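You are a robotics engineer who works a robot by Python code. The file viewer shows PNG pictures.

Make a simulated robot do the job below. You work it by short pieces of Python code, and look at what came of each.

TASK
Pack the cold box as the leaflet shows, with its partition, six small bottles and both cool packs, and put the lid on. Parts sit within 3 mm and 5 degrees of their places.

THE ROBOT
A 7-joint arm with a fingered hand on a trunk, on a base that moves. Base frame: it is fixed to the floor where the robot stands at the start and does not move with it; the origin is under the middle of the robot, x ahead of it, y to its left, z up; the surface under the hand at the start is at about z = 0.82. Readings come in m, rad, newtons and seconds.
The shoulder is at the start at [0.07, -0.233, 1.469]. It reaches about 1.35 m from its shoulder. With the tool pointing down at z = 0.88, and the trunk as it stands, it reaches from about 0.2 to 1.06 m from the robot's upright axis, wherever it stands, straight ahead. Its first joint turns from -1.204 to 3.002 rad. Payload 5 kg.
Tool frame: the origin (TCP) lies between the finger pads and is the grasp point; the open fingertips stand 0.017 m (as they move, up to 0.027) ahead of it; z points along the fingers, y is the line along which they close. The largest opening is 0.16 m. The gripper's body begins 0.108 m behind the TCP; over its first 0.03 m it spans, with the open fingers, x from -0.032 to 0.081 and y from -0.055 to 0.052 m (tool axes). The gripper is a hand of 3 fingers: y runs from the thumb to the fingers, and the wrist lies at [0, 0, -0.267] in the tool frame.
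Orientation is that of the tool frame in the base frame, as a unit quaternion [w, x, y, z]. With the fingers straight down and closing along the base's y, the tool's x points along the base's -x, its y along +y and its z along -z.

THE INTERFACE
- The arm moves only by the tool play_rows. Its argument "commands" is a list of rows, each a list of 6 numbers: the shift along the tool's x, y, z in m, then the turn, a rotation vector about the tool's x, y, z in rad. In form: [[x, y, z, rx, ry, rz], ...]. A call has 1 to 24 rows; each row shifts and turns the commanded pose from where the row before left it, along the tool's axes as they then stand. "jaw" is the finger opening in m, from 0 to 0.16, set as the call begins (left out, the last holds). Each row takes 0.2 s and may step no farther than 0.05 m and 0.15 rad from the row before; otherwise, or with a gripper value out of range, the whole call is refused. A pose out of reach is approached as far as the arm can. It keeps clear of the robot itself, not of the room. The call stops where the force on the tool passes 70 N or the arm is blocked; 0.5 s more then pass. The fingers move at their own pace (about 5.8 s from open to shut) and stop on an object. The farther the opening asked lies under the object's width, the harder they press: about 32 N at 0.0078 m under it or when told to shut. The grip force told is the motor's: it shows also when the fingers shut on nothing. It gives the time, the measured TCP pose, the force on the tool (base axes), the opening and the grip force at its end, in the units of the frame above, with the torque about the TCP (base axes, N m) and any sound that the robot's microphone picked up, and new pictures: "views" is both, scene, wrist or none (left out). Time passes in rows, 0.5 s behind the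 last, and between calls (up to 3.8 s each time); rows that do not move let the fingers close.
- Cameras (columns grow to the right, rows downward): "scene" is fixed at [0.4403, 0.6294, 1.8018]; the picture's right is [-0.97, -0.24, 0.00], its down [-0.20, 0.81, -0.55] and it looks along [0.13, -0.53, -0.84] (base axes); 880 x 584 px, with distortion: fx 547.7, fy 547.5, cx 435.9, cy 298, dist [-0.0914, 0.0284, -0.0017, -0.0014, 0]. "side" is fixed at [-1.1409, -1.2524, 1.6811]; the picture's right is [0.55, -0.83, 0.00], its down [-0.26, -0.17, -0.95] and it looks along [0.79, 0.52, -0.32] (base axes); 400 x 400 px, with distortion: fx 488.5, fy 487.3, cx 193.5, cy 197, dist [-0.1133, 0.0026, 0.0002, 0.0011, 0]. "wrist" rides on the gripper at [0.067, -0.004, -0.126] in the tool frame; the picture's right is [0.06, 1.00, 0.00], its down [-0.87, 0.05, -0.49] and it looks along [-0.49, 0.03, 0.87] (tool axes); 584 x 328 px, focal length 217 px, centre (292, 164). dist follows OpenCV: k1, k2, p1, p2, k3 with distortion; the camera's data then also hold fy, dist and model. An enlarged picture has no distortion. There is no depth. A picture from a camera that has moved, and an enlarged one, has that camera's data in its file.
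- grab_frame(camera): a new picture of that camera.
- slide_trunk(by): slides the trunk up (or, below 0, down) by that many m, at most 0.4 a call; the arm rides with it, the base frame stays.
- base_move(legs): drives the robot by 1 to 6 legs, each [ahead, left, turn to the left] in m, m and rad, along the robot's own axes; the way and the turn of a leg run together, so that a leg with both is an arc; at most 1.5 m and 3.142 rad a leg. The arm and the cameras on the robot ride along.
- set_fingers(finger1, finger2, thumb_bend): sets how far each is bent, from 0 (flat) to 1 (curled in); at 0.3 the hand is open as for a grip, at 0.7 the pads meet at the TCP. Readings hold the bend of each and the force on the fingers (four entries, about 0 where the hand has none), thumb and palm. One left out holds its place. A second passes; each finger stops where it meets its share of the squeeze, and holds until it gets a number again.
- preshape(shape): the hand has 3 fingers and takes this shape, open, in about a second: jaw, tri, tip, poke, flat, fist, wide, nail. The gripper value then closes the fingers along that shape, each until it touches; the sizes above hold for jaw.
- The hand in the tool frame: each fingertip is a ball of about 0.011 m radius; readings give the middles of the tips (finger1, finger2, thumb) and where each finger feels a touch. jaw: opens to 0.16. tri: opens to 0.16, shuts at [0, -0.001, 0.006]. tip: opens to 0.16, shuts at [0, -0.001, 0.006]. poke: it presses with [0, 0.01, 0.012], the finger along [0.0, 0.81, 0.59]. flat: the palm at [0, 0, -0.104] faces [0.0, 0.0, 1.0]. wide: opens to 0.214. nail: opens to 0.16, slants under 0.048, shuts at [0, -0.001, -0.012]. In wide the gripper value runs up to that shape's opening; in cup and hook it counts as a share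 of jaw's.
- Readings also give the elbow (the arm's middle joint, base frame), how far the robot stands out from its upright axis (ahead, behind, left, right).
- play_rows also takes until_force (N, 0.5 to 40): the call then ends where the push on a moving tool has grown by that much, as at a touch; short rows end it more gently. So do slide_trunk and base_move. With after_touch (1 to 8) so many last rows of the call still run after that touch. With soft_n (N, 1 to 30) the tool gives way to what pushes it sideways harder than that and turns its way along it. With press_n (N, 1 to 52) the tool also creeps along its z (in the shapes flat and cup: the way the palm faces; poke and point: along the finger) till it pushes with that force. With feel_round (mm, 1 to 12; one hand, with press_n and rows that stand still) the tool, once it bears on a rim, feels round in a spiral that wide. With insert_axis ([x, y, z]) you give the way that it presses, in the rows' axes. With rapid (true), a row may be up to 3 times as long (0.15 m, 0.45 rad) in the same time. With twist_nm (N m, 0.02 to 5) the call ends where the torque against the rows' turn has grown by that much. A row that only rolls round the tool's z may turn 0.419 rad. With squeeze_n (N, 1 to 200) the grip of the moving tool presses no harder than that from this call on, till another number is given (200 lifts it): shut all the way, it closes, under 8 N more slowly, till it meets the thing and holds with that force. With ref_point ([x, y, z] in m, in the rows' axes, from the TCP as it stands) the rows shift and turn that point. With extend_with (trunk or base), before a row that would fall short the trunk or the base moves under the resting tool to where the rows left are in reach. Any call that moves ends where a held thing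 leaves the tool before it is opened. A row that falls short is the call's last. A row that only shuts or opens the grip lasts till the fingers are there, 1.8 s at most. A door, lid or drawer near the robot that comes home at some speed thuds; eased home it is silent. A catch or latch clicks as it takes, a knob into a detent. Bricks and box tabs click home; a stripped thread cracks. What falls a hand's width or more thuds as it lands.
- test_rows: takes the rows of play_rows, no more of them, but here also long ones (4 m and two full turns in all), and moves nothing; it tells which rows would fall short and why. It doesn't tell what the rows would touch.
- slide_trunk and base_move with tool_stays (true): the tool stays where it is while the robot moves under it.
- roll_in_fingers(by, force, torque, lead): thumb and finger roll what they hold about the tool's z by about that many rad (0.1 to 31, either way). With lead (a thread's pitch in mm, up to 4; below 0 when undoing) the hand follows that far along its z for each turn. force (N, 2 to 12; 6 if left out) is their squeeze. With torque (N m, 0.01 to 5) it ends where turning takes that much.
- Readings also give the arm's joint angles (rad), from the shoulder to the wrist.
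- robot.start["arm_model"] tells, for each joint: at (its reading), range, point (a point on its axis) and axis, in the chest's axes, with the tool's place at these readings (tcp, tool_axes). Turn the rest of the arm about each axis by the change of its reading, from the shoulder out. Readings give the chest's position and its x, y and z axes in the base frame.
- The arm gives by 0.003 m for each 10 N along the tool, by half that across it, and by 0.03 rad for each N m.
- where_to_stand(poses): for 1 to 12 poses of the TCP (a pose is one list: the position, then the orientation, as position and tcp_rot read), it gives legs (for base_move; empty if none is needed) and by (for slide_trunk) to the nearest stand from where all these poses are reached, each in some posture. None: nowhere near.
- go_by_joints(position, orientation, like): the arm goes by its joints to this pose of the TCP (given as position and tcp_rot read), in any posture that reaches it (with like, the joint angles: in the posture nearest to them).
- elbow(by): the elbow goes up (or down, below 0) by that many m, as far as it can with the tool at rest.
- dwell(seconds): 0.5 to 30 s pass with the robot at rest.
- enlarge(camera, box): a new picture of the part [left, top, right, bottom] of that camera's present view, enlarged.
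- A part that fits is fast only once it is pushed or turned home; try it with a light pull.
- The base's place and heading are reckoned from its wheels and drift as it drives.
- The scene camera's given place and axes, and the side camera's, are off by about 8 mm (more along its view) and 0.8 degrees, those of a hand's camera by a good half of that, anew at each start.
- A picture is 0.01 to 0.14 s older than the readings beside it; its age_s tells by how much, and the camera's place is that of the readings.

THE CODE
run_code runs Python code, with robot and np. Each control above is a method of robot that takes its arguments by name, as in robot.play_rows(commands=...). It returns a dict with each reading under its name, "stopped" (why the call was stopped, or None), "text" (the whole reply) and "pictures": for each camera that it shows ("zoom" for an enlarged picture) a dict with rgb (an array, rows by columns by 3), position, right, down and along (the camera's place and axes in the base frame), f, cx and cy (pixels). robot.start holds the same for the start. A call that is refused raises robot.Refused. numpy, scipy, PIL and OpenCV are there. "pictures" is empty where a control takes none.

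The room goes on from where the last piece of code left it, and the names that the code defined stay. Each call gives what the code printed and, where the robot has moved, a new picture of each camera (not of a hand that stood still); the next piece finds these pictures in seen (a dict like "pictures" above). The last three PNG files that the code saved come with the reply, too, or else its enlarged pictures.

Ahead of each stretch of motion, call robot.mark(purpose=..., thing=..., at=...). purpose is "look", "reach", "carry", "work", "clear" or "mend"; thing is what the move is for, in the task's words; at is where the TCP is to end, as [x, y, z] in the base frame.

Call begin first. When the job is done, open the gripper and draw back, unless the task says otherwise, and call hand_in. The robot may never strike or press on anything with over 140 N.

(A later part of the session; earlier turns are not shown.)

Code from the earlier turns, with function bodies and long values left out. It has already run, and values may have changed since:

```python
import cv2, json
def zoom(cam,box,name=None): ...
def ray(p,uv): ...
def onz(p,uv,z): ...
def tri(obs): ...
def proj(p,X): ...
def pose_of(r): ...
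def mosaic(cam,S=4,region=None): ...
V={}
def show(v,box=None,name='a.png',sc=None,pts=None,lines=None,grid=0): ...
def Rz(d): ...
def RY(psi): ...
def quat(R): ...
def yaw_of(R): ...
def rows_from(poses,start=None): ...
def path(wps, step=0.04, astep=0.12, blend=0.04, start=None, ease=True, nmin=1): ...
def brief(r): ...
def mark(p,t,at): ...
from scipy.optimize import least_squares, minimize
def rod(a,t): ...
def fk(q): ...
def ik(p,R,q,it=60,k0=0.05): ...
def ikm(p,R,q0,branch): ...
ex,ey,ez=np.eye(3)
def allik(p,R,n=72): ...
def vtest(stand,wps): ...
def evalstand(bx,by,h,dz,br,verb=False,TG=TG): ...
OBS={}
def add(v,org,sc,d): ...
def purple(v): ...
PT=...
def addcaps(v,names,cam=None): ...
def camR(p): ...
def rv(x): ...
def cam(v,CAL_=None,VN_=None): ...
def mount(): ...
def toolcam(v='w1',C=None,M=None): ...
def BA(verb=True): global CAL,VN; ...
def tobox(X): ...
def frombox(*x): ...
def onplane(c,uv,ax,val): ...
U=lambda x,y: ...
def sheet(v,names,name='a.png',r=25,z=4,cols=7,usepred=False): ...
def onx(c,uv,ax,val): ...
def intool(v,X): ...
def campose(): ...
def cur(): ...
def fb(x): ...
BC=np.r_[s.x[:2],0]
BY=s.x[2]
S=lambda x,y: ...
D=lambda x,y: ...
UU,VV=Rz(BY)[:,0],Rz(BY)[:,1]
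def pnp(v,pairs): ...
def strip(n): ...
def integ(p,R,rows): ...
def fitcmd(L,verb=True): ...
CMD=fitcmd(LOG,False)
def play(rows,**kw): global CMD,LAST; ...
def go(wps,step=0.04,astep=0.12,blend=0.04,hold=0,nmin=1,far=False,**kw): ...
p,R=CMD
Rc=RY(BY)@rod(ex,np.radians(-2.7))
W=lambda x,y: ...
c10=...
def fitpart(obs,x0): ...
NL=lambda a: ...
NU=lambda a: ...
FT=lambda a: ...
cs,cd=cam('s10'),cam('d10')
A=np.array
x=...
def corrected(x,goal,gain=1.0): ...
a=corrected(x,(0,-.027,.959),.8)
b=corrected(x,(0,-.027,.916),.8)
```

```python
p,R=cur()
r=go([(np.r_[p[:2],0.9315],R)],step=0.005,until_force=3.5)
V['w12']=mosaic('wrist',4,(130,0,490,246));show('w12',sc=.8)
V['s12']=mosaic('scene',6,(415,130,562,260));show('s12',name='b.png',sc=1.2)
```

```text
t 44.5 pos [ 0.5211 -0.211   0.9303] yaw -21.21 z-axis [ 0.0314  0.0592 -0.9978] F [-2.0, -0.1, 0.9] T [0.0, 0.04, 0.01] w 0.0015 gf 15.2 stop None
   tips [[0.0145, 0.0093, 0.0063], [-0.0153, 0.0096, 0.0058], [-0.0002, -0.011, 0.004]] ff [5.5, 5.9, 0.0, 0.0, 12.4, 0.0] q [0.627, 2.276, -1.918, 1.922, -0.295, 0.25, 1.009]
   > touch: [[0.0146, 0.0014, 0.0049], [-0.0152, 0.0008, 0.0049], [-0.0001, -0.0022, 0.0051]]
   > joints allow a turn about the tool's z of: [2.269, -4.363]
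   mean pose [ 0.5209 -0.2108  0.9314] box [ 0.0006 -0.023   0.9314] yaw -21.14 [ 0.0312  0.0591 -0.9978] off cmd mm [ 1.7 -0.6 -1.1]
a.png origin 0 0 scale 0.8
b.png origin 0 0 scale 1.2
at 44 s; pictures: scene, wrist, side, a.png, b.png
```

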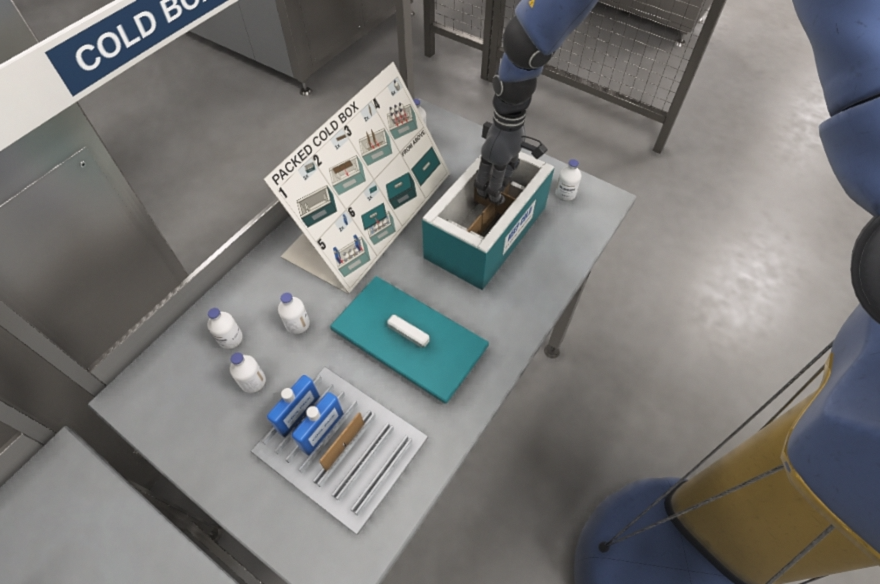

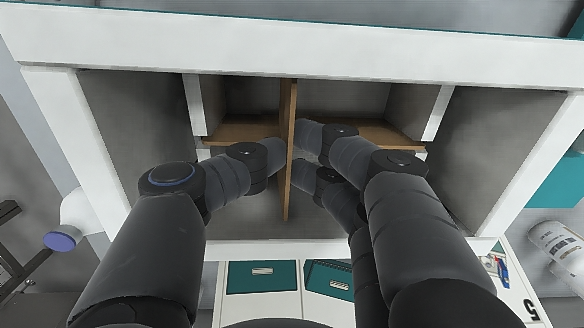

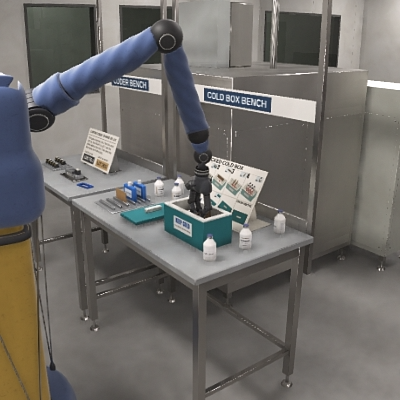

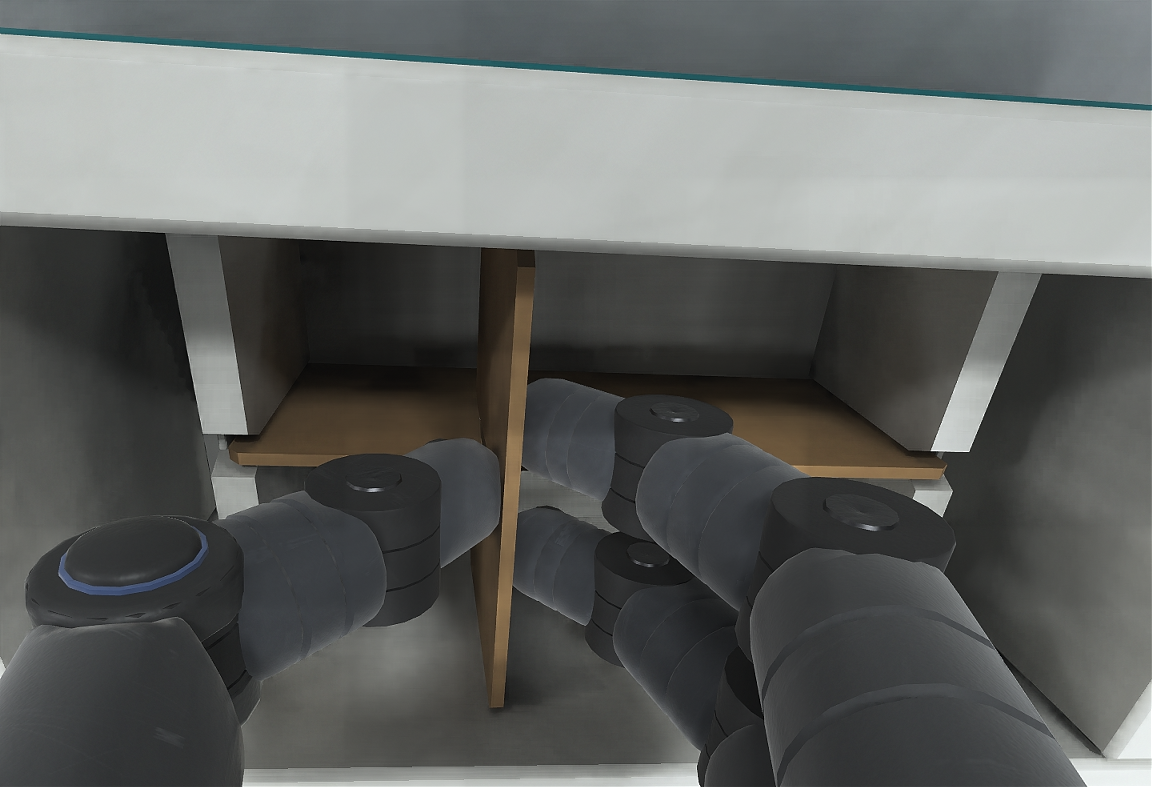

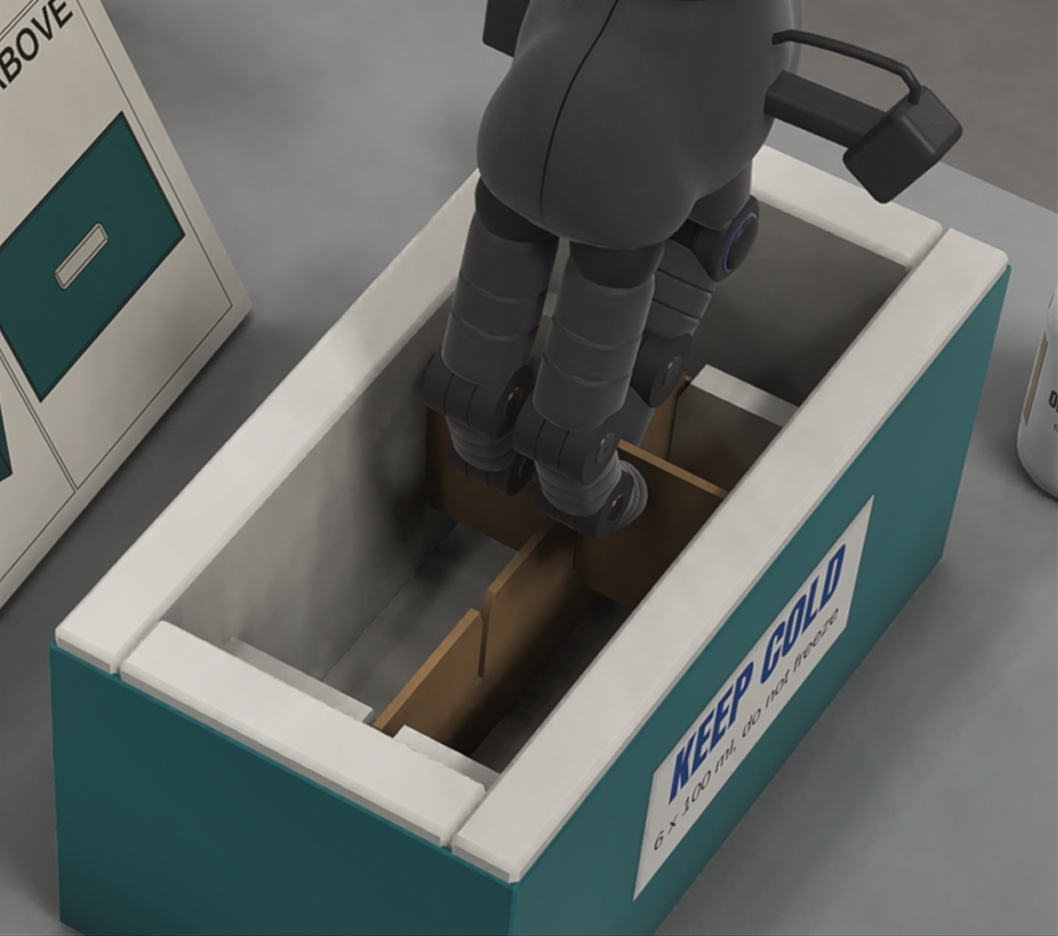

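```python
mark('clear','first cross strip',frombox(0,-0.025,1.0))
r=play([[0]*6],jaw=0.016)
V['w13']=mosaic('wrist',4,(130,0,490,246));show('w13',sc=.8)
V['s13']=mosaic('scene',6,(415,130,562,295));show('s13',name='b.png',sc=1.2)
```

```text
t 45.6 pos [ 0.5214 -0.2109  0.9301] yaw -21.21 z-axis [ 0.0314  0.0592 -0.9978] F [0.8, 0.9, -0.2] T [0.01, 0.01, -0.04] w 0.0155 gf 0.1 stop None
   tips [[0.0143, 0.0182, 0.006], [-0.0152, 0.0186, 0.0064], [0.0004, -0.0194, 0.005]] ff [0.0, 0.1, 0.0, 0.1, 0.0, 0.1] q [0.628, 2.276, -1.918, 1.922, -0.295, 0.25, 1.009]
   > mean force: [-1.11, -0.13, 0.36]
   > joints allow a turn about the tool's z of: [2.269, -4.363]
   mean pose [ 0.5213 -0.2107  0.9311] box [ 0.0008 -0.0227  0.9311] yaw -21.15 [ 0.0315  0.0591 -0.9978] off cmd mm [ 2.1 -0.5 -1.4]
a.png origin 0 0 scale 0.8
b.png origin 0 0 scale 1.2
at 46 s; pictures: scene, wrist, side, a.png, b.png
```

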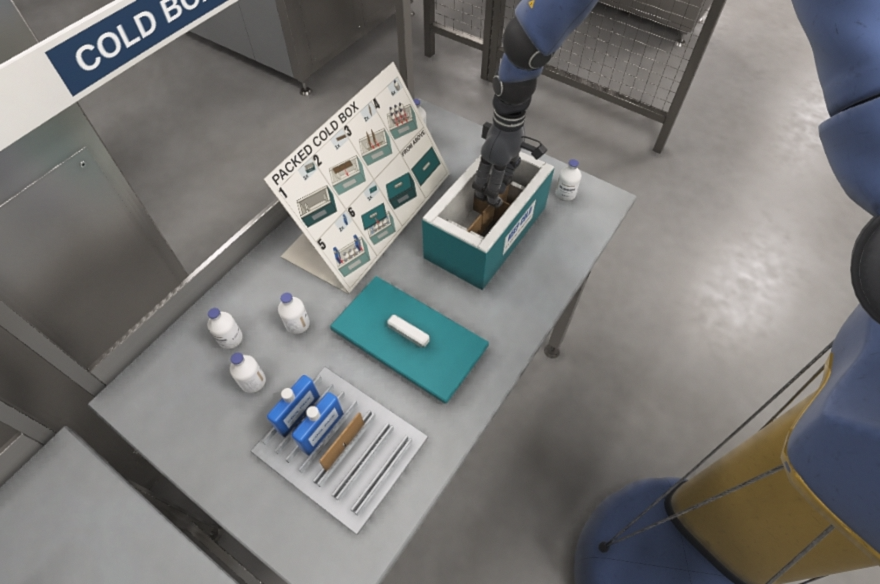

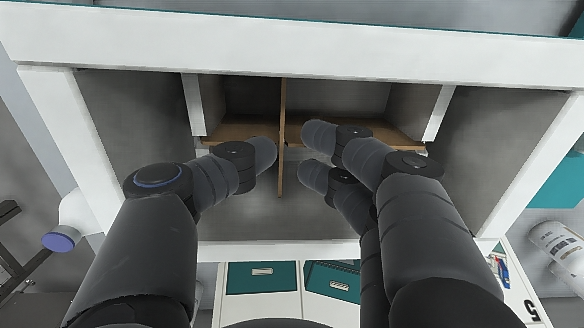

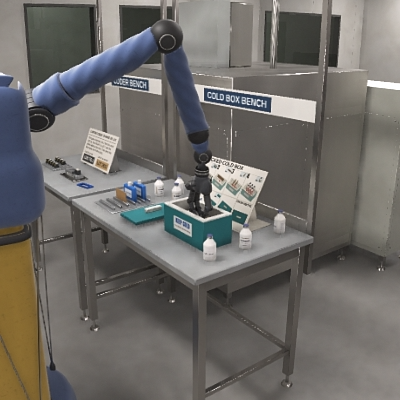

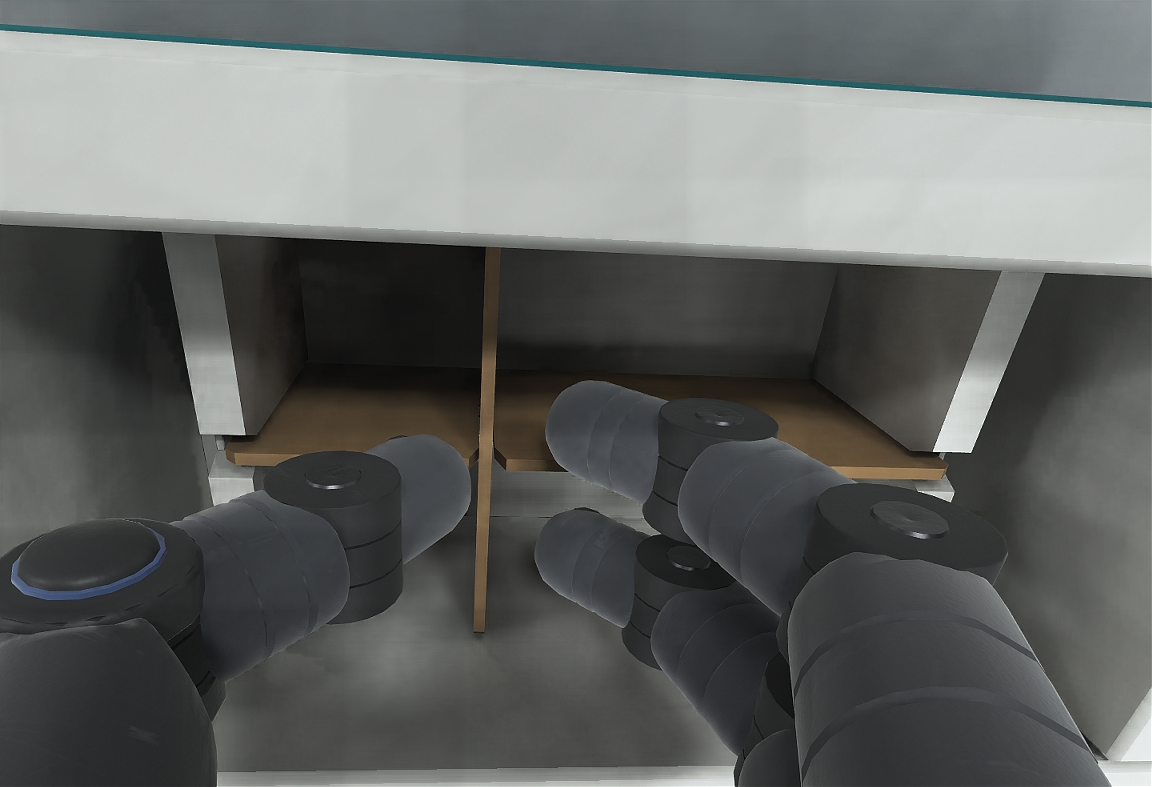

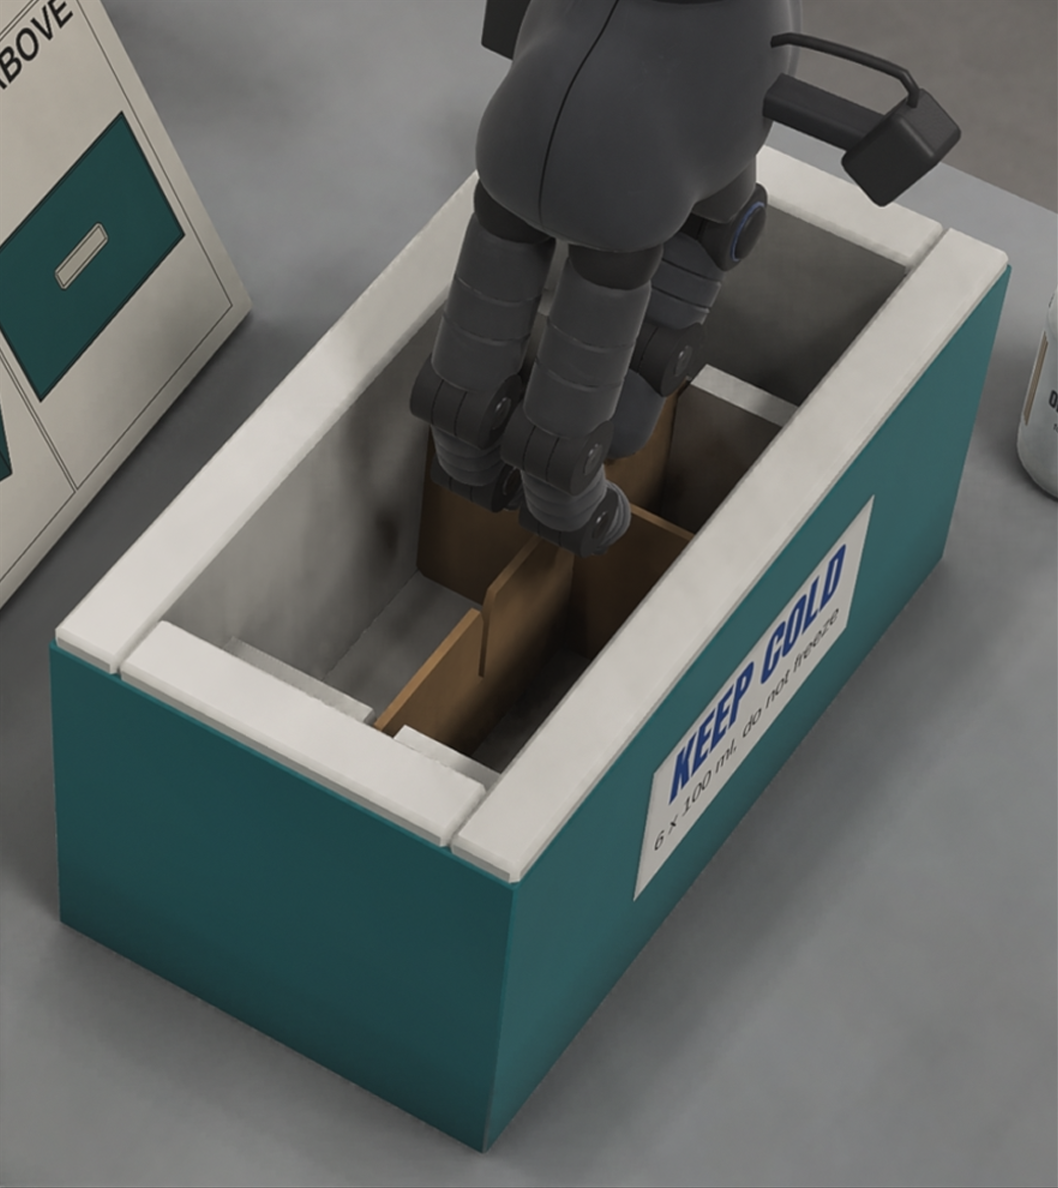

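```python
def capsules(w):
    t=w/0.0214;L=lambda a,b:np.array(a)+(np.array(b)-np.array(a))*t
    th=[L((0,-.011,.0045),(0,-.0226,.0046)),L((0,-.024,-.017),(0,-.0343,-.0175)),L((0,-.050,-.0505),(0,-.058,-.0525)),np.array((0,-.036,-.104))]
    fi=[L((0,.010,.006),(0,.0212,.006)),L((0,.0293,-.0115),(0,.040,-.012)),L((0,.047,-.048),(0,.0548,-.0505)),np.array((0,.036,-.104))]
    out=[]
    for ch,xs,rs in ((th,[0],(.012,.0135,.0165)),(fi,[.015,-.015],(.011,.012,.0145))):
        for x in xs:
            for i in range(3):
                for s in np.linspace(0,1,12): out.append(np.r_[ch[i]+(ch[i+1]-ch[i])*s+[x,0,0],rs[i]])
            for j,(rr,hw) in ((1,(rs[1]+.0005,rs[0]-.0003)),(2,(rs[2],rs[1]))):
                for a in np.linspace(0,2*np.pi,20,endpoint=False):
                    for xx in np.linspace(-hw,hw,5): out.append(np.r_[ch[j]+[x+xx,rr*np.cos(a),rr*np.sin(a)],0])
    return np.array(out)
def sdbox(P,c,h,r=0):
    q=np.abs(P-c)-(np.array(h)-r);return np.linalg.norm(np.maximum(q,0),axis=1)+np.minimum(q.max(1),0)-r
def sdcyl(P,c,rad,z0,z1):
    q=np.c_[np.linalg.norm(P[:,:2]-c[:2],axis=1)-rad,np.abs(P[:,2]-(z0+z1)/2)-(z1-z0)/2];return np.linalg.norm(np.maximum(q,0),axis=1)+np.minimum(q.max(1),0)
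def handpts(p,R,w):
    C=capsules(w);return (p+C[:,:3]@R.T-BC)@Rz(BY),C[:,3]
c,psi=strip('c2');pk=tobox(PT['pc2']);print(tobox(c),pk,tobox(PT['l2a']),tobox(PT['l2c']),tobox(PT['pc1']),tobox(PT['l1a']),tobox(PT['l1c']))
def wire(c,cen,h):
    L=[]
    for ax in range(3):
        for s1 in(-1,1):
            for s2 in(-1,1):
                a=np.roll([-1,s1,s2],ax);b=np.roll([1,s1,s2],ax);L.append((proj(c,frombox(*(cen+a*h))),proj(c,frombox(*(cen+b*h)))))
    return L
for v,n,bx,s_ in (('w9','a.png',(0,100,600,900),1.1),('d2','b.png',(250,270,500,480),4)):
    show(v,bx,n,sc=s_,lines=wire(cam(v),np.r_[pk[:2],.869],np.array([.0125,.05,.045]))+wire(cam(v),np.r_[pk[:2],.922],np.array([.01,.01,.008])))
for al in (8,12,15,18):
    for xo in (0,.01,.018):
        R=RY(psi)@rod(ex,np.radians(al));p=np.r_[c[:2],0.887]+VV*xo-R[:,2]*0.005
        P,rad=handpts(p,R,0.012);print(al,xo,'lean',(R[:,2]@UU).round(2),'body %.4f cap %.4f'%((sdbox(P,np.r_[pk[:2],.869],(.0125,.05,.045),.002)-rad).min(),(sdcyl(P,pk,.01,.91,.93)-rad).min()))
```

```text
[-0.0588  0.5769  0.8949] [-0.0042  0.5774  0.9298] [-0.0172  0.5423  0.8941] [-0.0167  0.6122  0.8941] [0.0535 0.5769 0.9299] [0.0408 0.5424 0.8941] [0.0411 0.6123 0.8941]
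a.png origin 0 100 scale 1.1
b.png origin 250 270 scale 4
8 0 lean 0.14 body 0.0007 cap -0.0052
8 0.01 lean 0.14 body 0.0007 cap -0.0031
8 0.018 lean 0.14 body 0.0007 cap 0.0015
12 0 lean 0.21 body 0.0036 cap -0.0011
12 0.01 lean 0.21 body 0.0036 cap 0.0006
12 0.018 lean 0.21 body 0.0036 cap 0.0046
15 0 lean 0.26 body 0.0057 cap 0.0018
15 0.01 lean 0.26 body 0.0057 cap 0.0035
15 0.018 lean 0.26 body 0.0057 cap 0.0071
18 0 lean 0.31 body 0.0073 cap 0.0047
18 0.01 lean 0.31 body 0.0073 cap 0.0062
18 0.018 lean 0.31 body 0.0073 cap 0.0095
at 46 s; pictures: a.png, b.png
```

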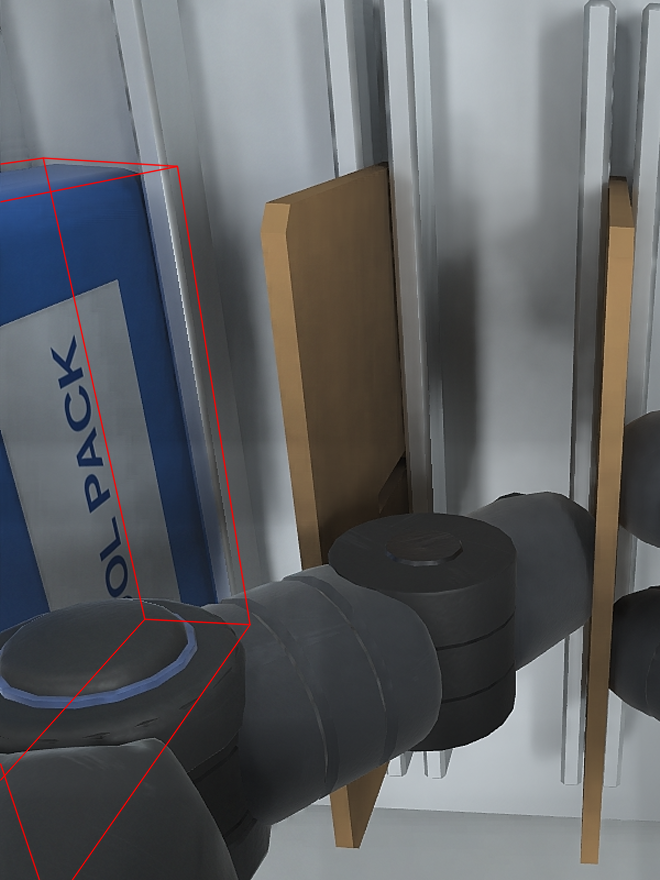

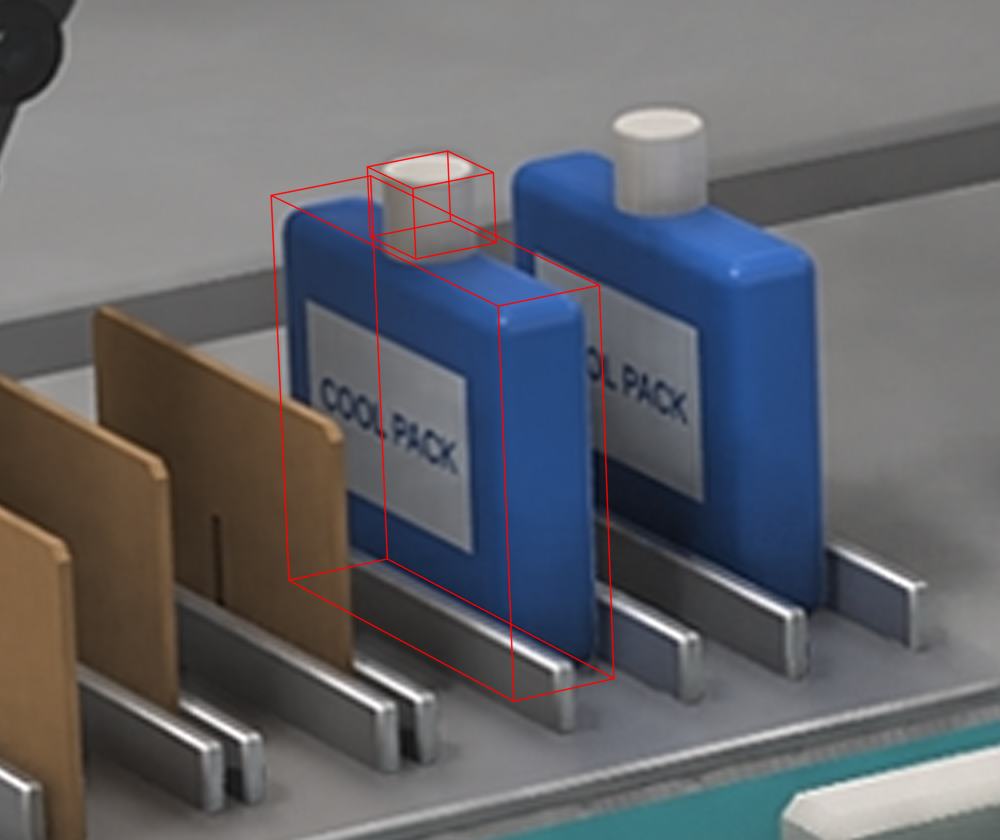

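```python
R2=RY(psi)@rod(ex,np.radians(14));g2=np.r_[c[:2],0.887]+VV*0.010-R2[:,2]*0.005
p,R=CMD
mark('reach','second cross strip',g2)
go([(p+[0,0,0.085],R),((0.59,0.08,1.015),RY(25)),(g2+[0,0,0.09]-UU*0.012,R2),(g2+[0,0,0.035]-UU*0.003,R2)],step=0.036,blend=0.04,far=True,jaw=0.013)
V['w14']=mosaic('wrist',4,(100,0,440,270));show('w14',sc=0.9,pts=[proj(cam('w14'),PT[k]) for k in ('c2p','c2m','pc2','l2a','l2b')])
V['d14']=mosaic('side',6,(90,150,160,220));show('d14',name='b.png',sc=2)
```

```text
rows 22
t 51.4 pos [0.6777 0.3814 0.9266] yaw 68.99 z-axis [ 0.2264 -0.0877 -0.9701] F [-0.4, -0.4, 1.2] T [0.01, -0.01, 0.02] w 0.0139 gf 0.0 stop None
   tips [[0.0149, 0.0166, 0.0055], [-0.0148, 0.0176, 0.0059], [-0.0002, -0.0187, 0.0049]] ff [0.1, 0.1, 0.1, 0.0, 0.0, 0.0] q [-0.728, 2.016, 0.106, 2.026, -0.934, -0.201, 0.412]
   > joints allow a turn about the tool's z of: [2.618, -3.491]
   mean pose [0.6783 0.381  0.9264] box [-0.0609  0.5863  0.9264] yaw 68.94 [ 0.2256 -0.0871 -0.9703] off cmd mm [ 1.7 -1.3 -0.4]
a.png origin 0 0 scale 0.9
b.png origin 0 0 scale 2
at 51 s; pictures: scene, wrist, side, a.png, b.png
```

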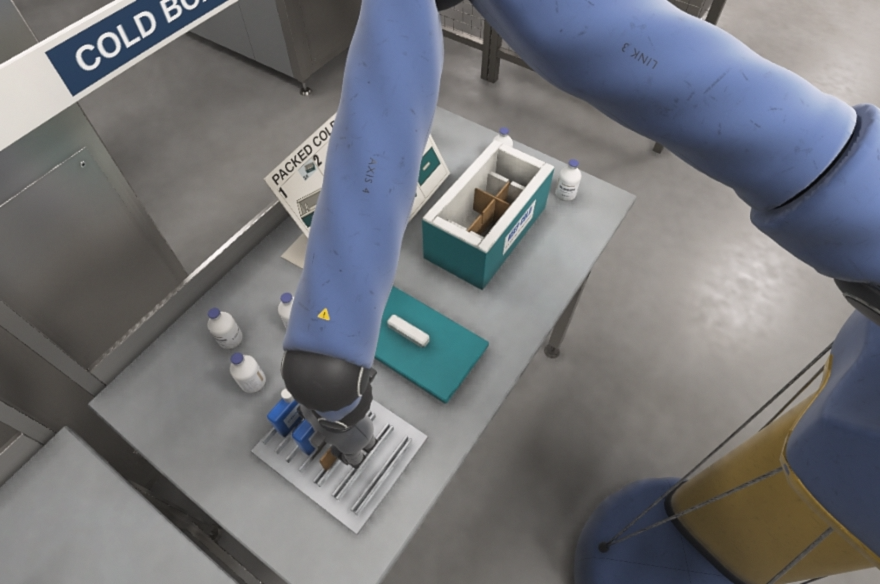

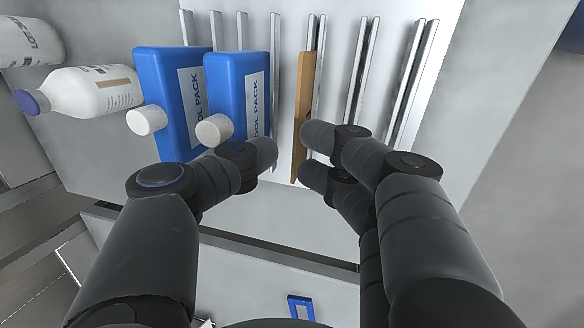

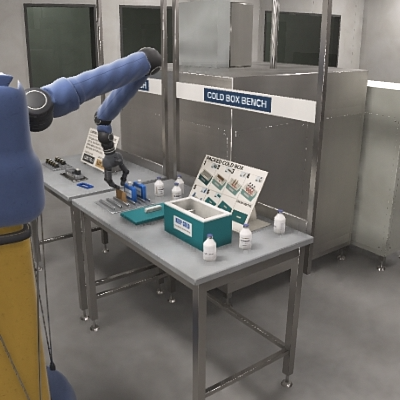

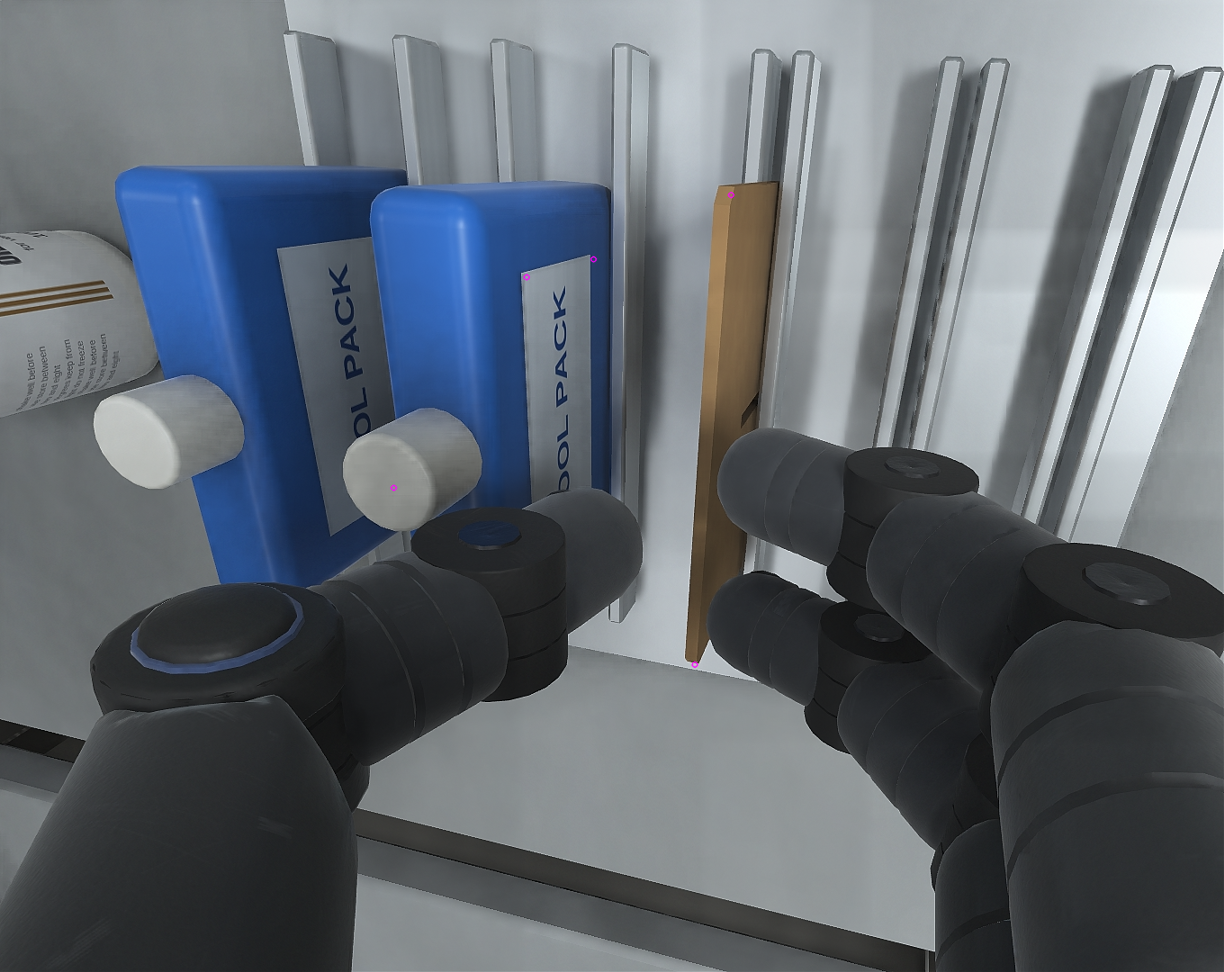

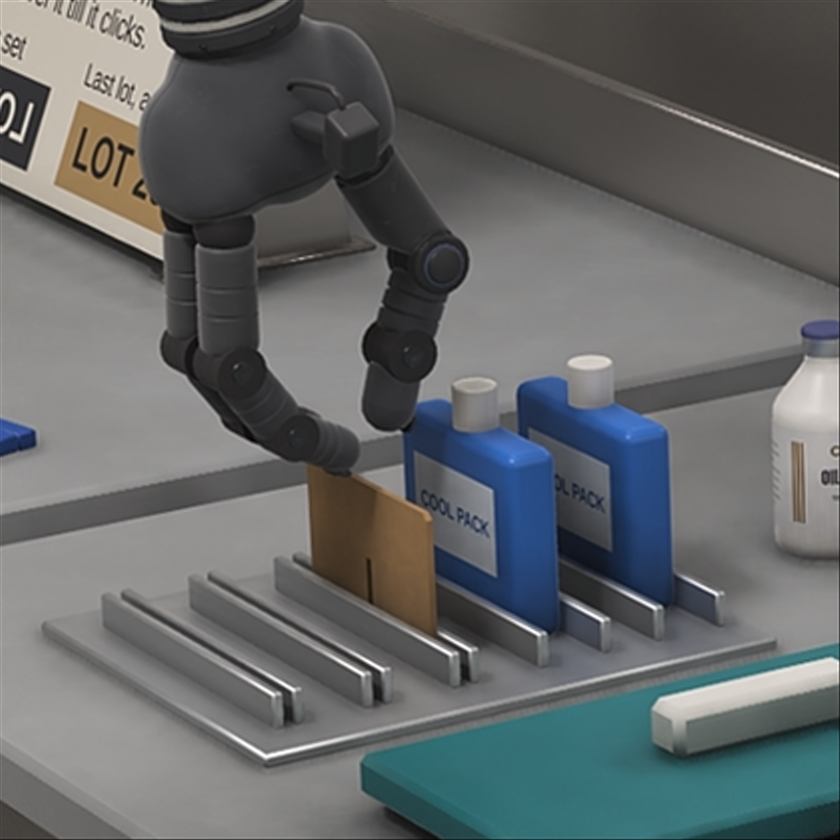

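```python
r=go([(g2+UU*0.0002,R2)],step=0.006,until_force=3)
assert not r['stopped'] and np.linalg.norm(r['contact_force'])<3
r=play([[0]*6],jaw=0.0,squeeze_n=12)
V['w15']=mosaic('wrist',4,(150,0,440,270));show('w15',sc=0.8)
V['d15']=mosaic('side',6,(90,150,160,220));show('d15',name='b.png',sc=2)
```

```text
t 53.4 pos [0.6778 0.3815 0.8898] yaw 69.00 z-axis [ 0.2248 -0.0888 -0.9703] F [0.9, -0.2, 0.4] T [0.0, 0.0, 0.04] w 0.0139 gf 0.1 stop None
   tips [[0.0149, 0.0166, 0.0055], [-0.0148, 0.0176, 0.0059], [-0.0002, -0.0187, 0.0049]] ff [0.0, 0.0, 0.0, 0.0, 0.2, 0.0] q [-0.831, 2.025, 0.138, 1.997, -0.878, -0.229, 0.412]
   > joints allow a turn about the tool's z of: [2.618, -3.665]
   mean pose [0.6776 0.3818 0.8903] box [-0.0618  0.5868  0.8903] yaw 68.89 [ 0.2243 -0.0893 -0.9704] off cmd mm [-0.3 -0.7 -1.9]
t 54.7 pos [0.6779 0.3816 0.8894] yaw 69.50 z-axis [ 0.2229 -0.0845 -0.9712] F [-0.5, 0.7, 0.1] T [0.04, 0.01, -0.02] w 0.0007 gf 12.3 stop None
   tips [[0.0143, 0.011, 0.0061], [-0.0152, 0.0112, 0.0055], [0.0006, -0.0118, 0.0039]] ff [6.3, 5.0, 0.1, 0.0, 10.4, 0.0] q [-0.829, 2.023, 0.136, 1.997, -0.874, -0.227, 0.4]
   > mean force: [-0.36, 0.15, 0.11]
   > touch: [[0.0153, 0.0018, 0.008], [-0.0153, 0.0025, 0.0067], [-0.0001, -0.0028, 0.0033]]
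   > joints allow a turn about the tool's z of: [2.618, -3.665]
   mean pose [0.6776 0.3819 0.8908] box [-0.0619  0.5869  0.8908] yaw 69.44 [ 0.2228 -0.0853 -0.9711] off cmd mm [-0.3 -0.6 -1.5]
a.png origin 0 0 scale 0.8
b.png origin 0 0 scale 2
at 55 s; pictures: scene, wrist, side, a.png, b.png
```

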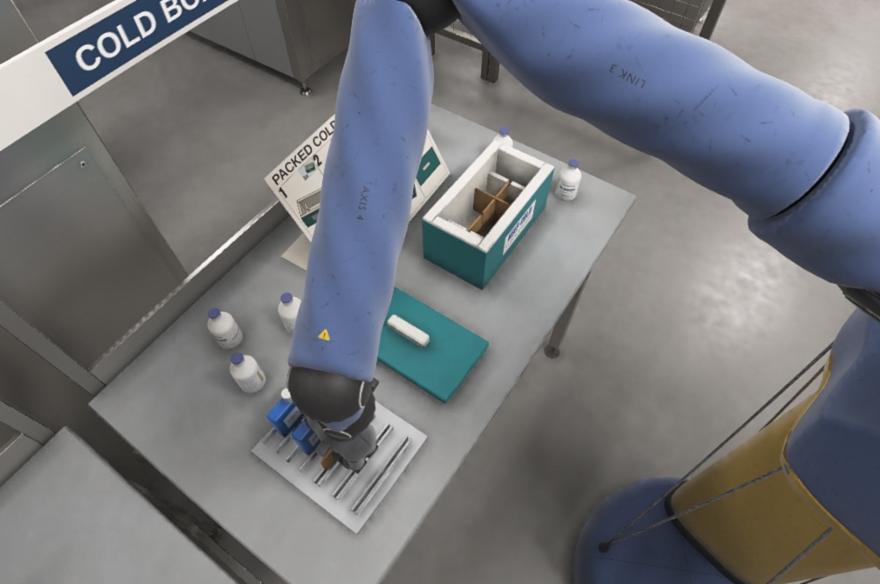

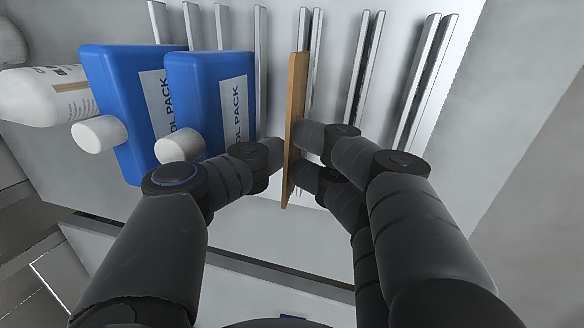

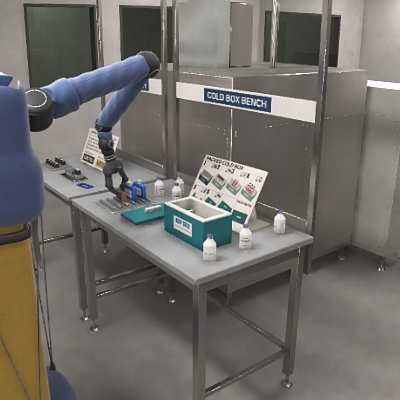

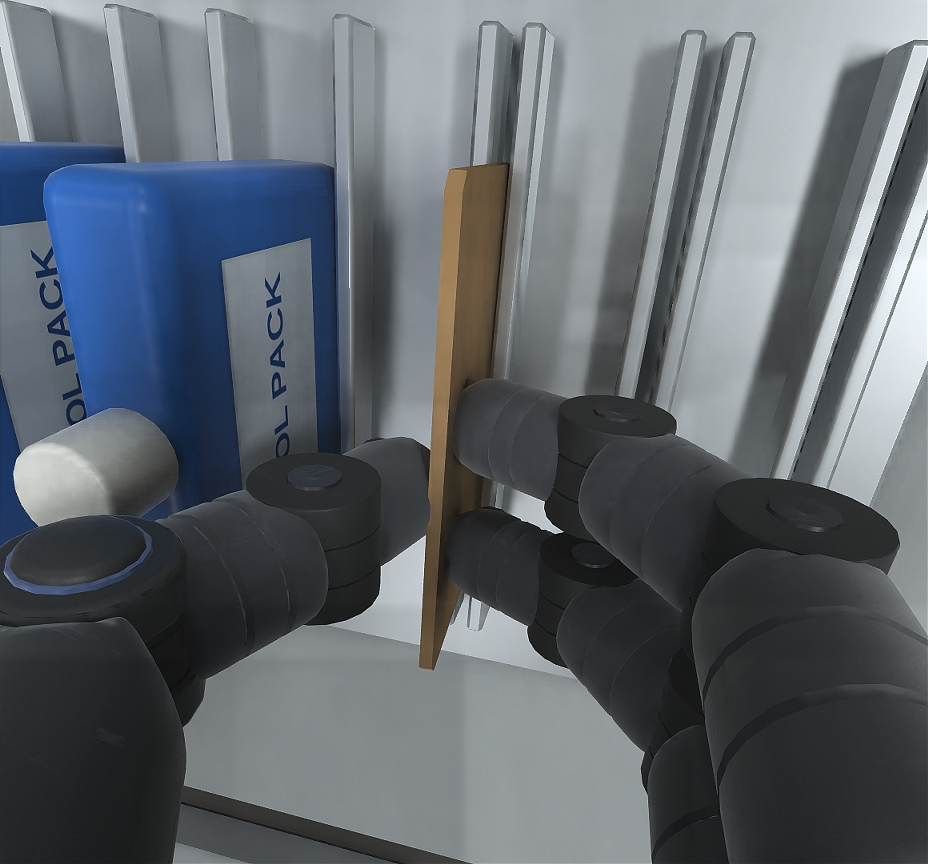

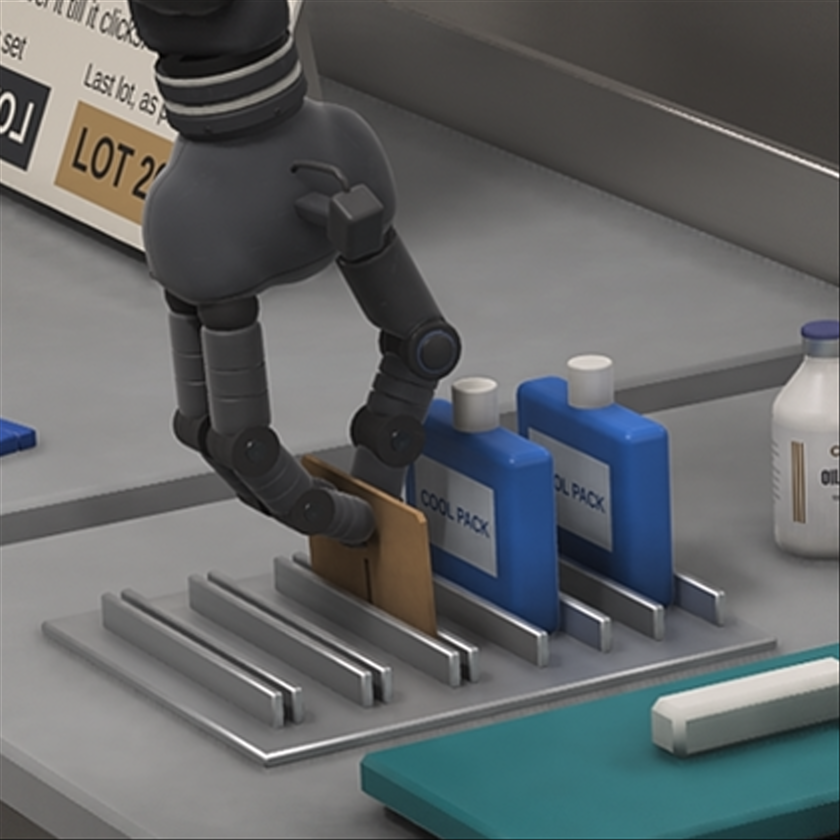

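```python
BC0,BY0=BC.copy(),BY;BPT={k:tobox(PT[k]) for k in ('bFL','bFR','bBL','kTL','kTR','kBL','kBR')}
def track(im0,u0,im1,u1,r=22,s=40):
    g=lambda im:cv2.cvtColor(im,cv2.COLOR_RGB2GRAY).astype(np.float32)
    T=cv2.getRectSubPix(g(im0),(2*r+1,2*r+1),tuple(map(float,u0)));I=cv2.getRectSubPix(g(im1),(2*(r+s)+1,2*(r+s)+1),tuple(map(float,u1)))
    m=cv2.matchTemplate(I,T,cv2.TM_CCOEFF_NORMED);y,x=np.unravel_index(m[1:-1,1:-1].argmax(),(2*s-1,2*s-1));x+=1;y+=1
    sub=lambda a,b,c:0.5*(a-c)/(a-2*b+c)
    return u1+np.array([x-s+sub(*m[y,x-1:x+2]),y-s+sub(*m[y-1:y+2,x])]),m[y,x]
def trackbox(v):
    global BC,BY,UU,VV
    o={}
    for k,X in BPT.items():
        u,q=track(V['s0']['rgb'],proj(cam('s0'),BC0+Rz(BY0)@X),V[v]['rgb'],proj(cam(v),frombox(*X)))
        if q>0.85: o[k]=u
    c=cam(v);s=least_squares(lambda x:np.concatenate([proj(c,np.r_[x[:2],0]+Rz(x[2])@BPT[k])-u for k,u in o.items()]),[*BC[:2],BY],x_scale=[1e-3,1e-3,.1],loss='soft_l1')
    print('box',s.x,'moved',((s.x[:2]-BC0[:2])*1000).round(1),round(s.x[2]-BY0,2),list(o),np.abs(s.fun).max().round(1))
    if len(o)>=3: BC=np.r_[s.x[:2],0];BY=s.x[2];UU,VV=Rz(BY)[:,0],Rz(BY)[:,1]
V['s15']=mosaic('scene',5,(400,110,576,300));trackbox('s15')
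p,R=CMD;Rc=RY(BY)@rod(ex,np.radians(-2))
mark('carry','second cross strip',frombox(0.01,0.031,0.931))
go([(p+[0,0,0.04],RY(psi)@rod(ex,np.radians(5))),(p+[0,0,0.11]-UU*0.01,RY(psi)),((0.60,0.13,1.04),RY(15)),(frombox(0.009,0.031,1.033),Rc)],step=0.032,blend=0.04,far=True,squeeze_n=15,jaw=0.0)
V['w16']=mosaic('wrist',4);show('w16',(200,0,2100,1000))
V['s16']=mosaic('scene',6,(415,110,562,260));show('s16',name='b.png',sc=1.3)
V['d16']=mosaic('side',6,(160,160,240,250));show('d16',name='c.png',sc=2)
```

```text
box [  0.5299  -0.1899 -20.3996] moved [ 1.4 -0.8] 0.25 ['bFL', 'bFR', 'bBL', 'kTL', 'kTR', 'kBL', 'kBR'] 0.4
rows 23
t 60.5 pos [ 0.5513 -0.1651  1.0303] yaw -20.40 z-axis [ 0.0073  0.0292 -0.9995] F [0.2, 0.4, -0.4] T [0.02, 0.01, 0.01] w 0.0 gf 15.4 stop None
   tips [[0.0157, 0.0099, 0.0064], [-0.0149, 0.0105, 0.0062], [0.0003, -0.0102, 0.0042]] ff [6.8, 6.6, 0.0, 0.0, 13.4, 0.1] q [0.541, 2.386, -1.662, 1.995, -0.478, 0.325, 1.068]
   > touch: [[0.0149, 0.0021, 0.0061], [-0.0146, 0.001, 0.0059], [-0.0003, -0.0001, 0.0044]]
   > joints allow a turn about the tool's z of: [2.094, -4.363]
   mean pose [ 0.5514 -0.1647  1.0307] box [0.0114 0.031  1.0307] yaw -20.46 [ 0.0066  0.0283 -0.9996] off cmd mm [ 2.3 -0.8 -2.3]
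a.png origin 200 0 scale 0.7368421052631579
b.png origin 0 0 scale 1.3
c.png origin 0 0 scale 2
at 60 s; pictures: scene, wrist, side, a.png, b.png, c.png
```

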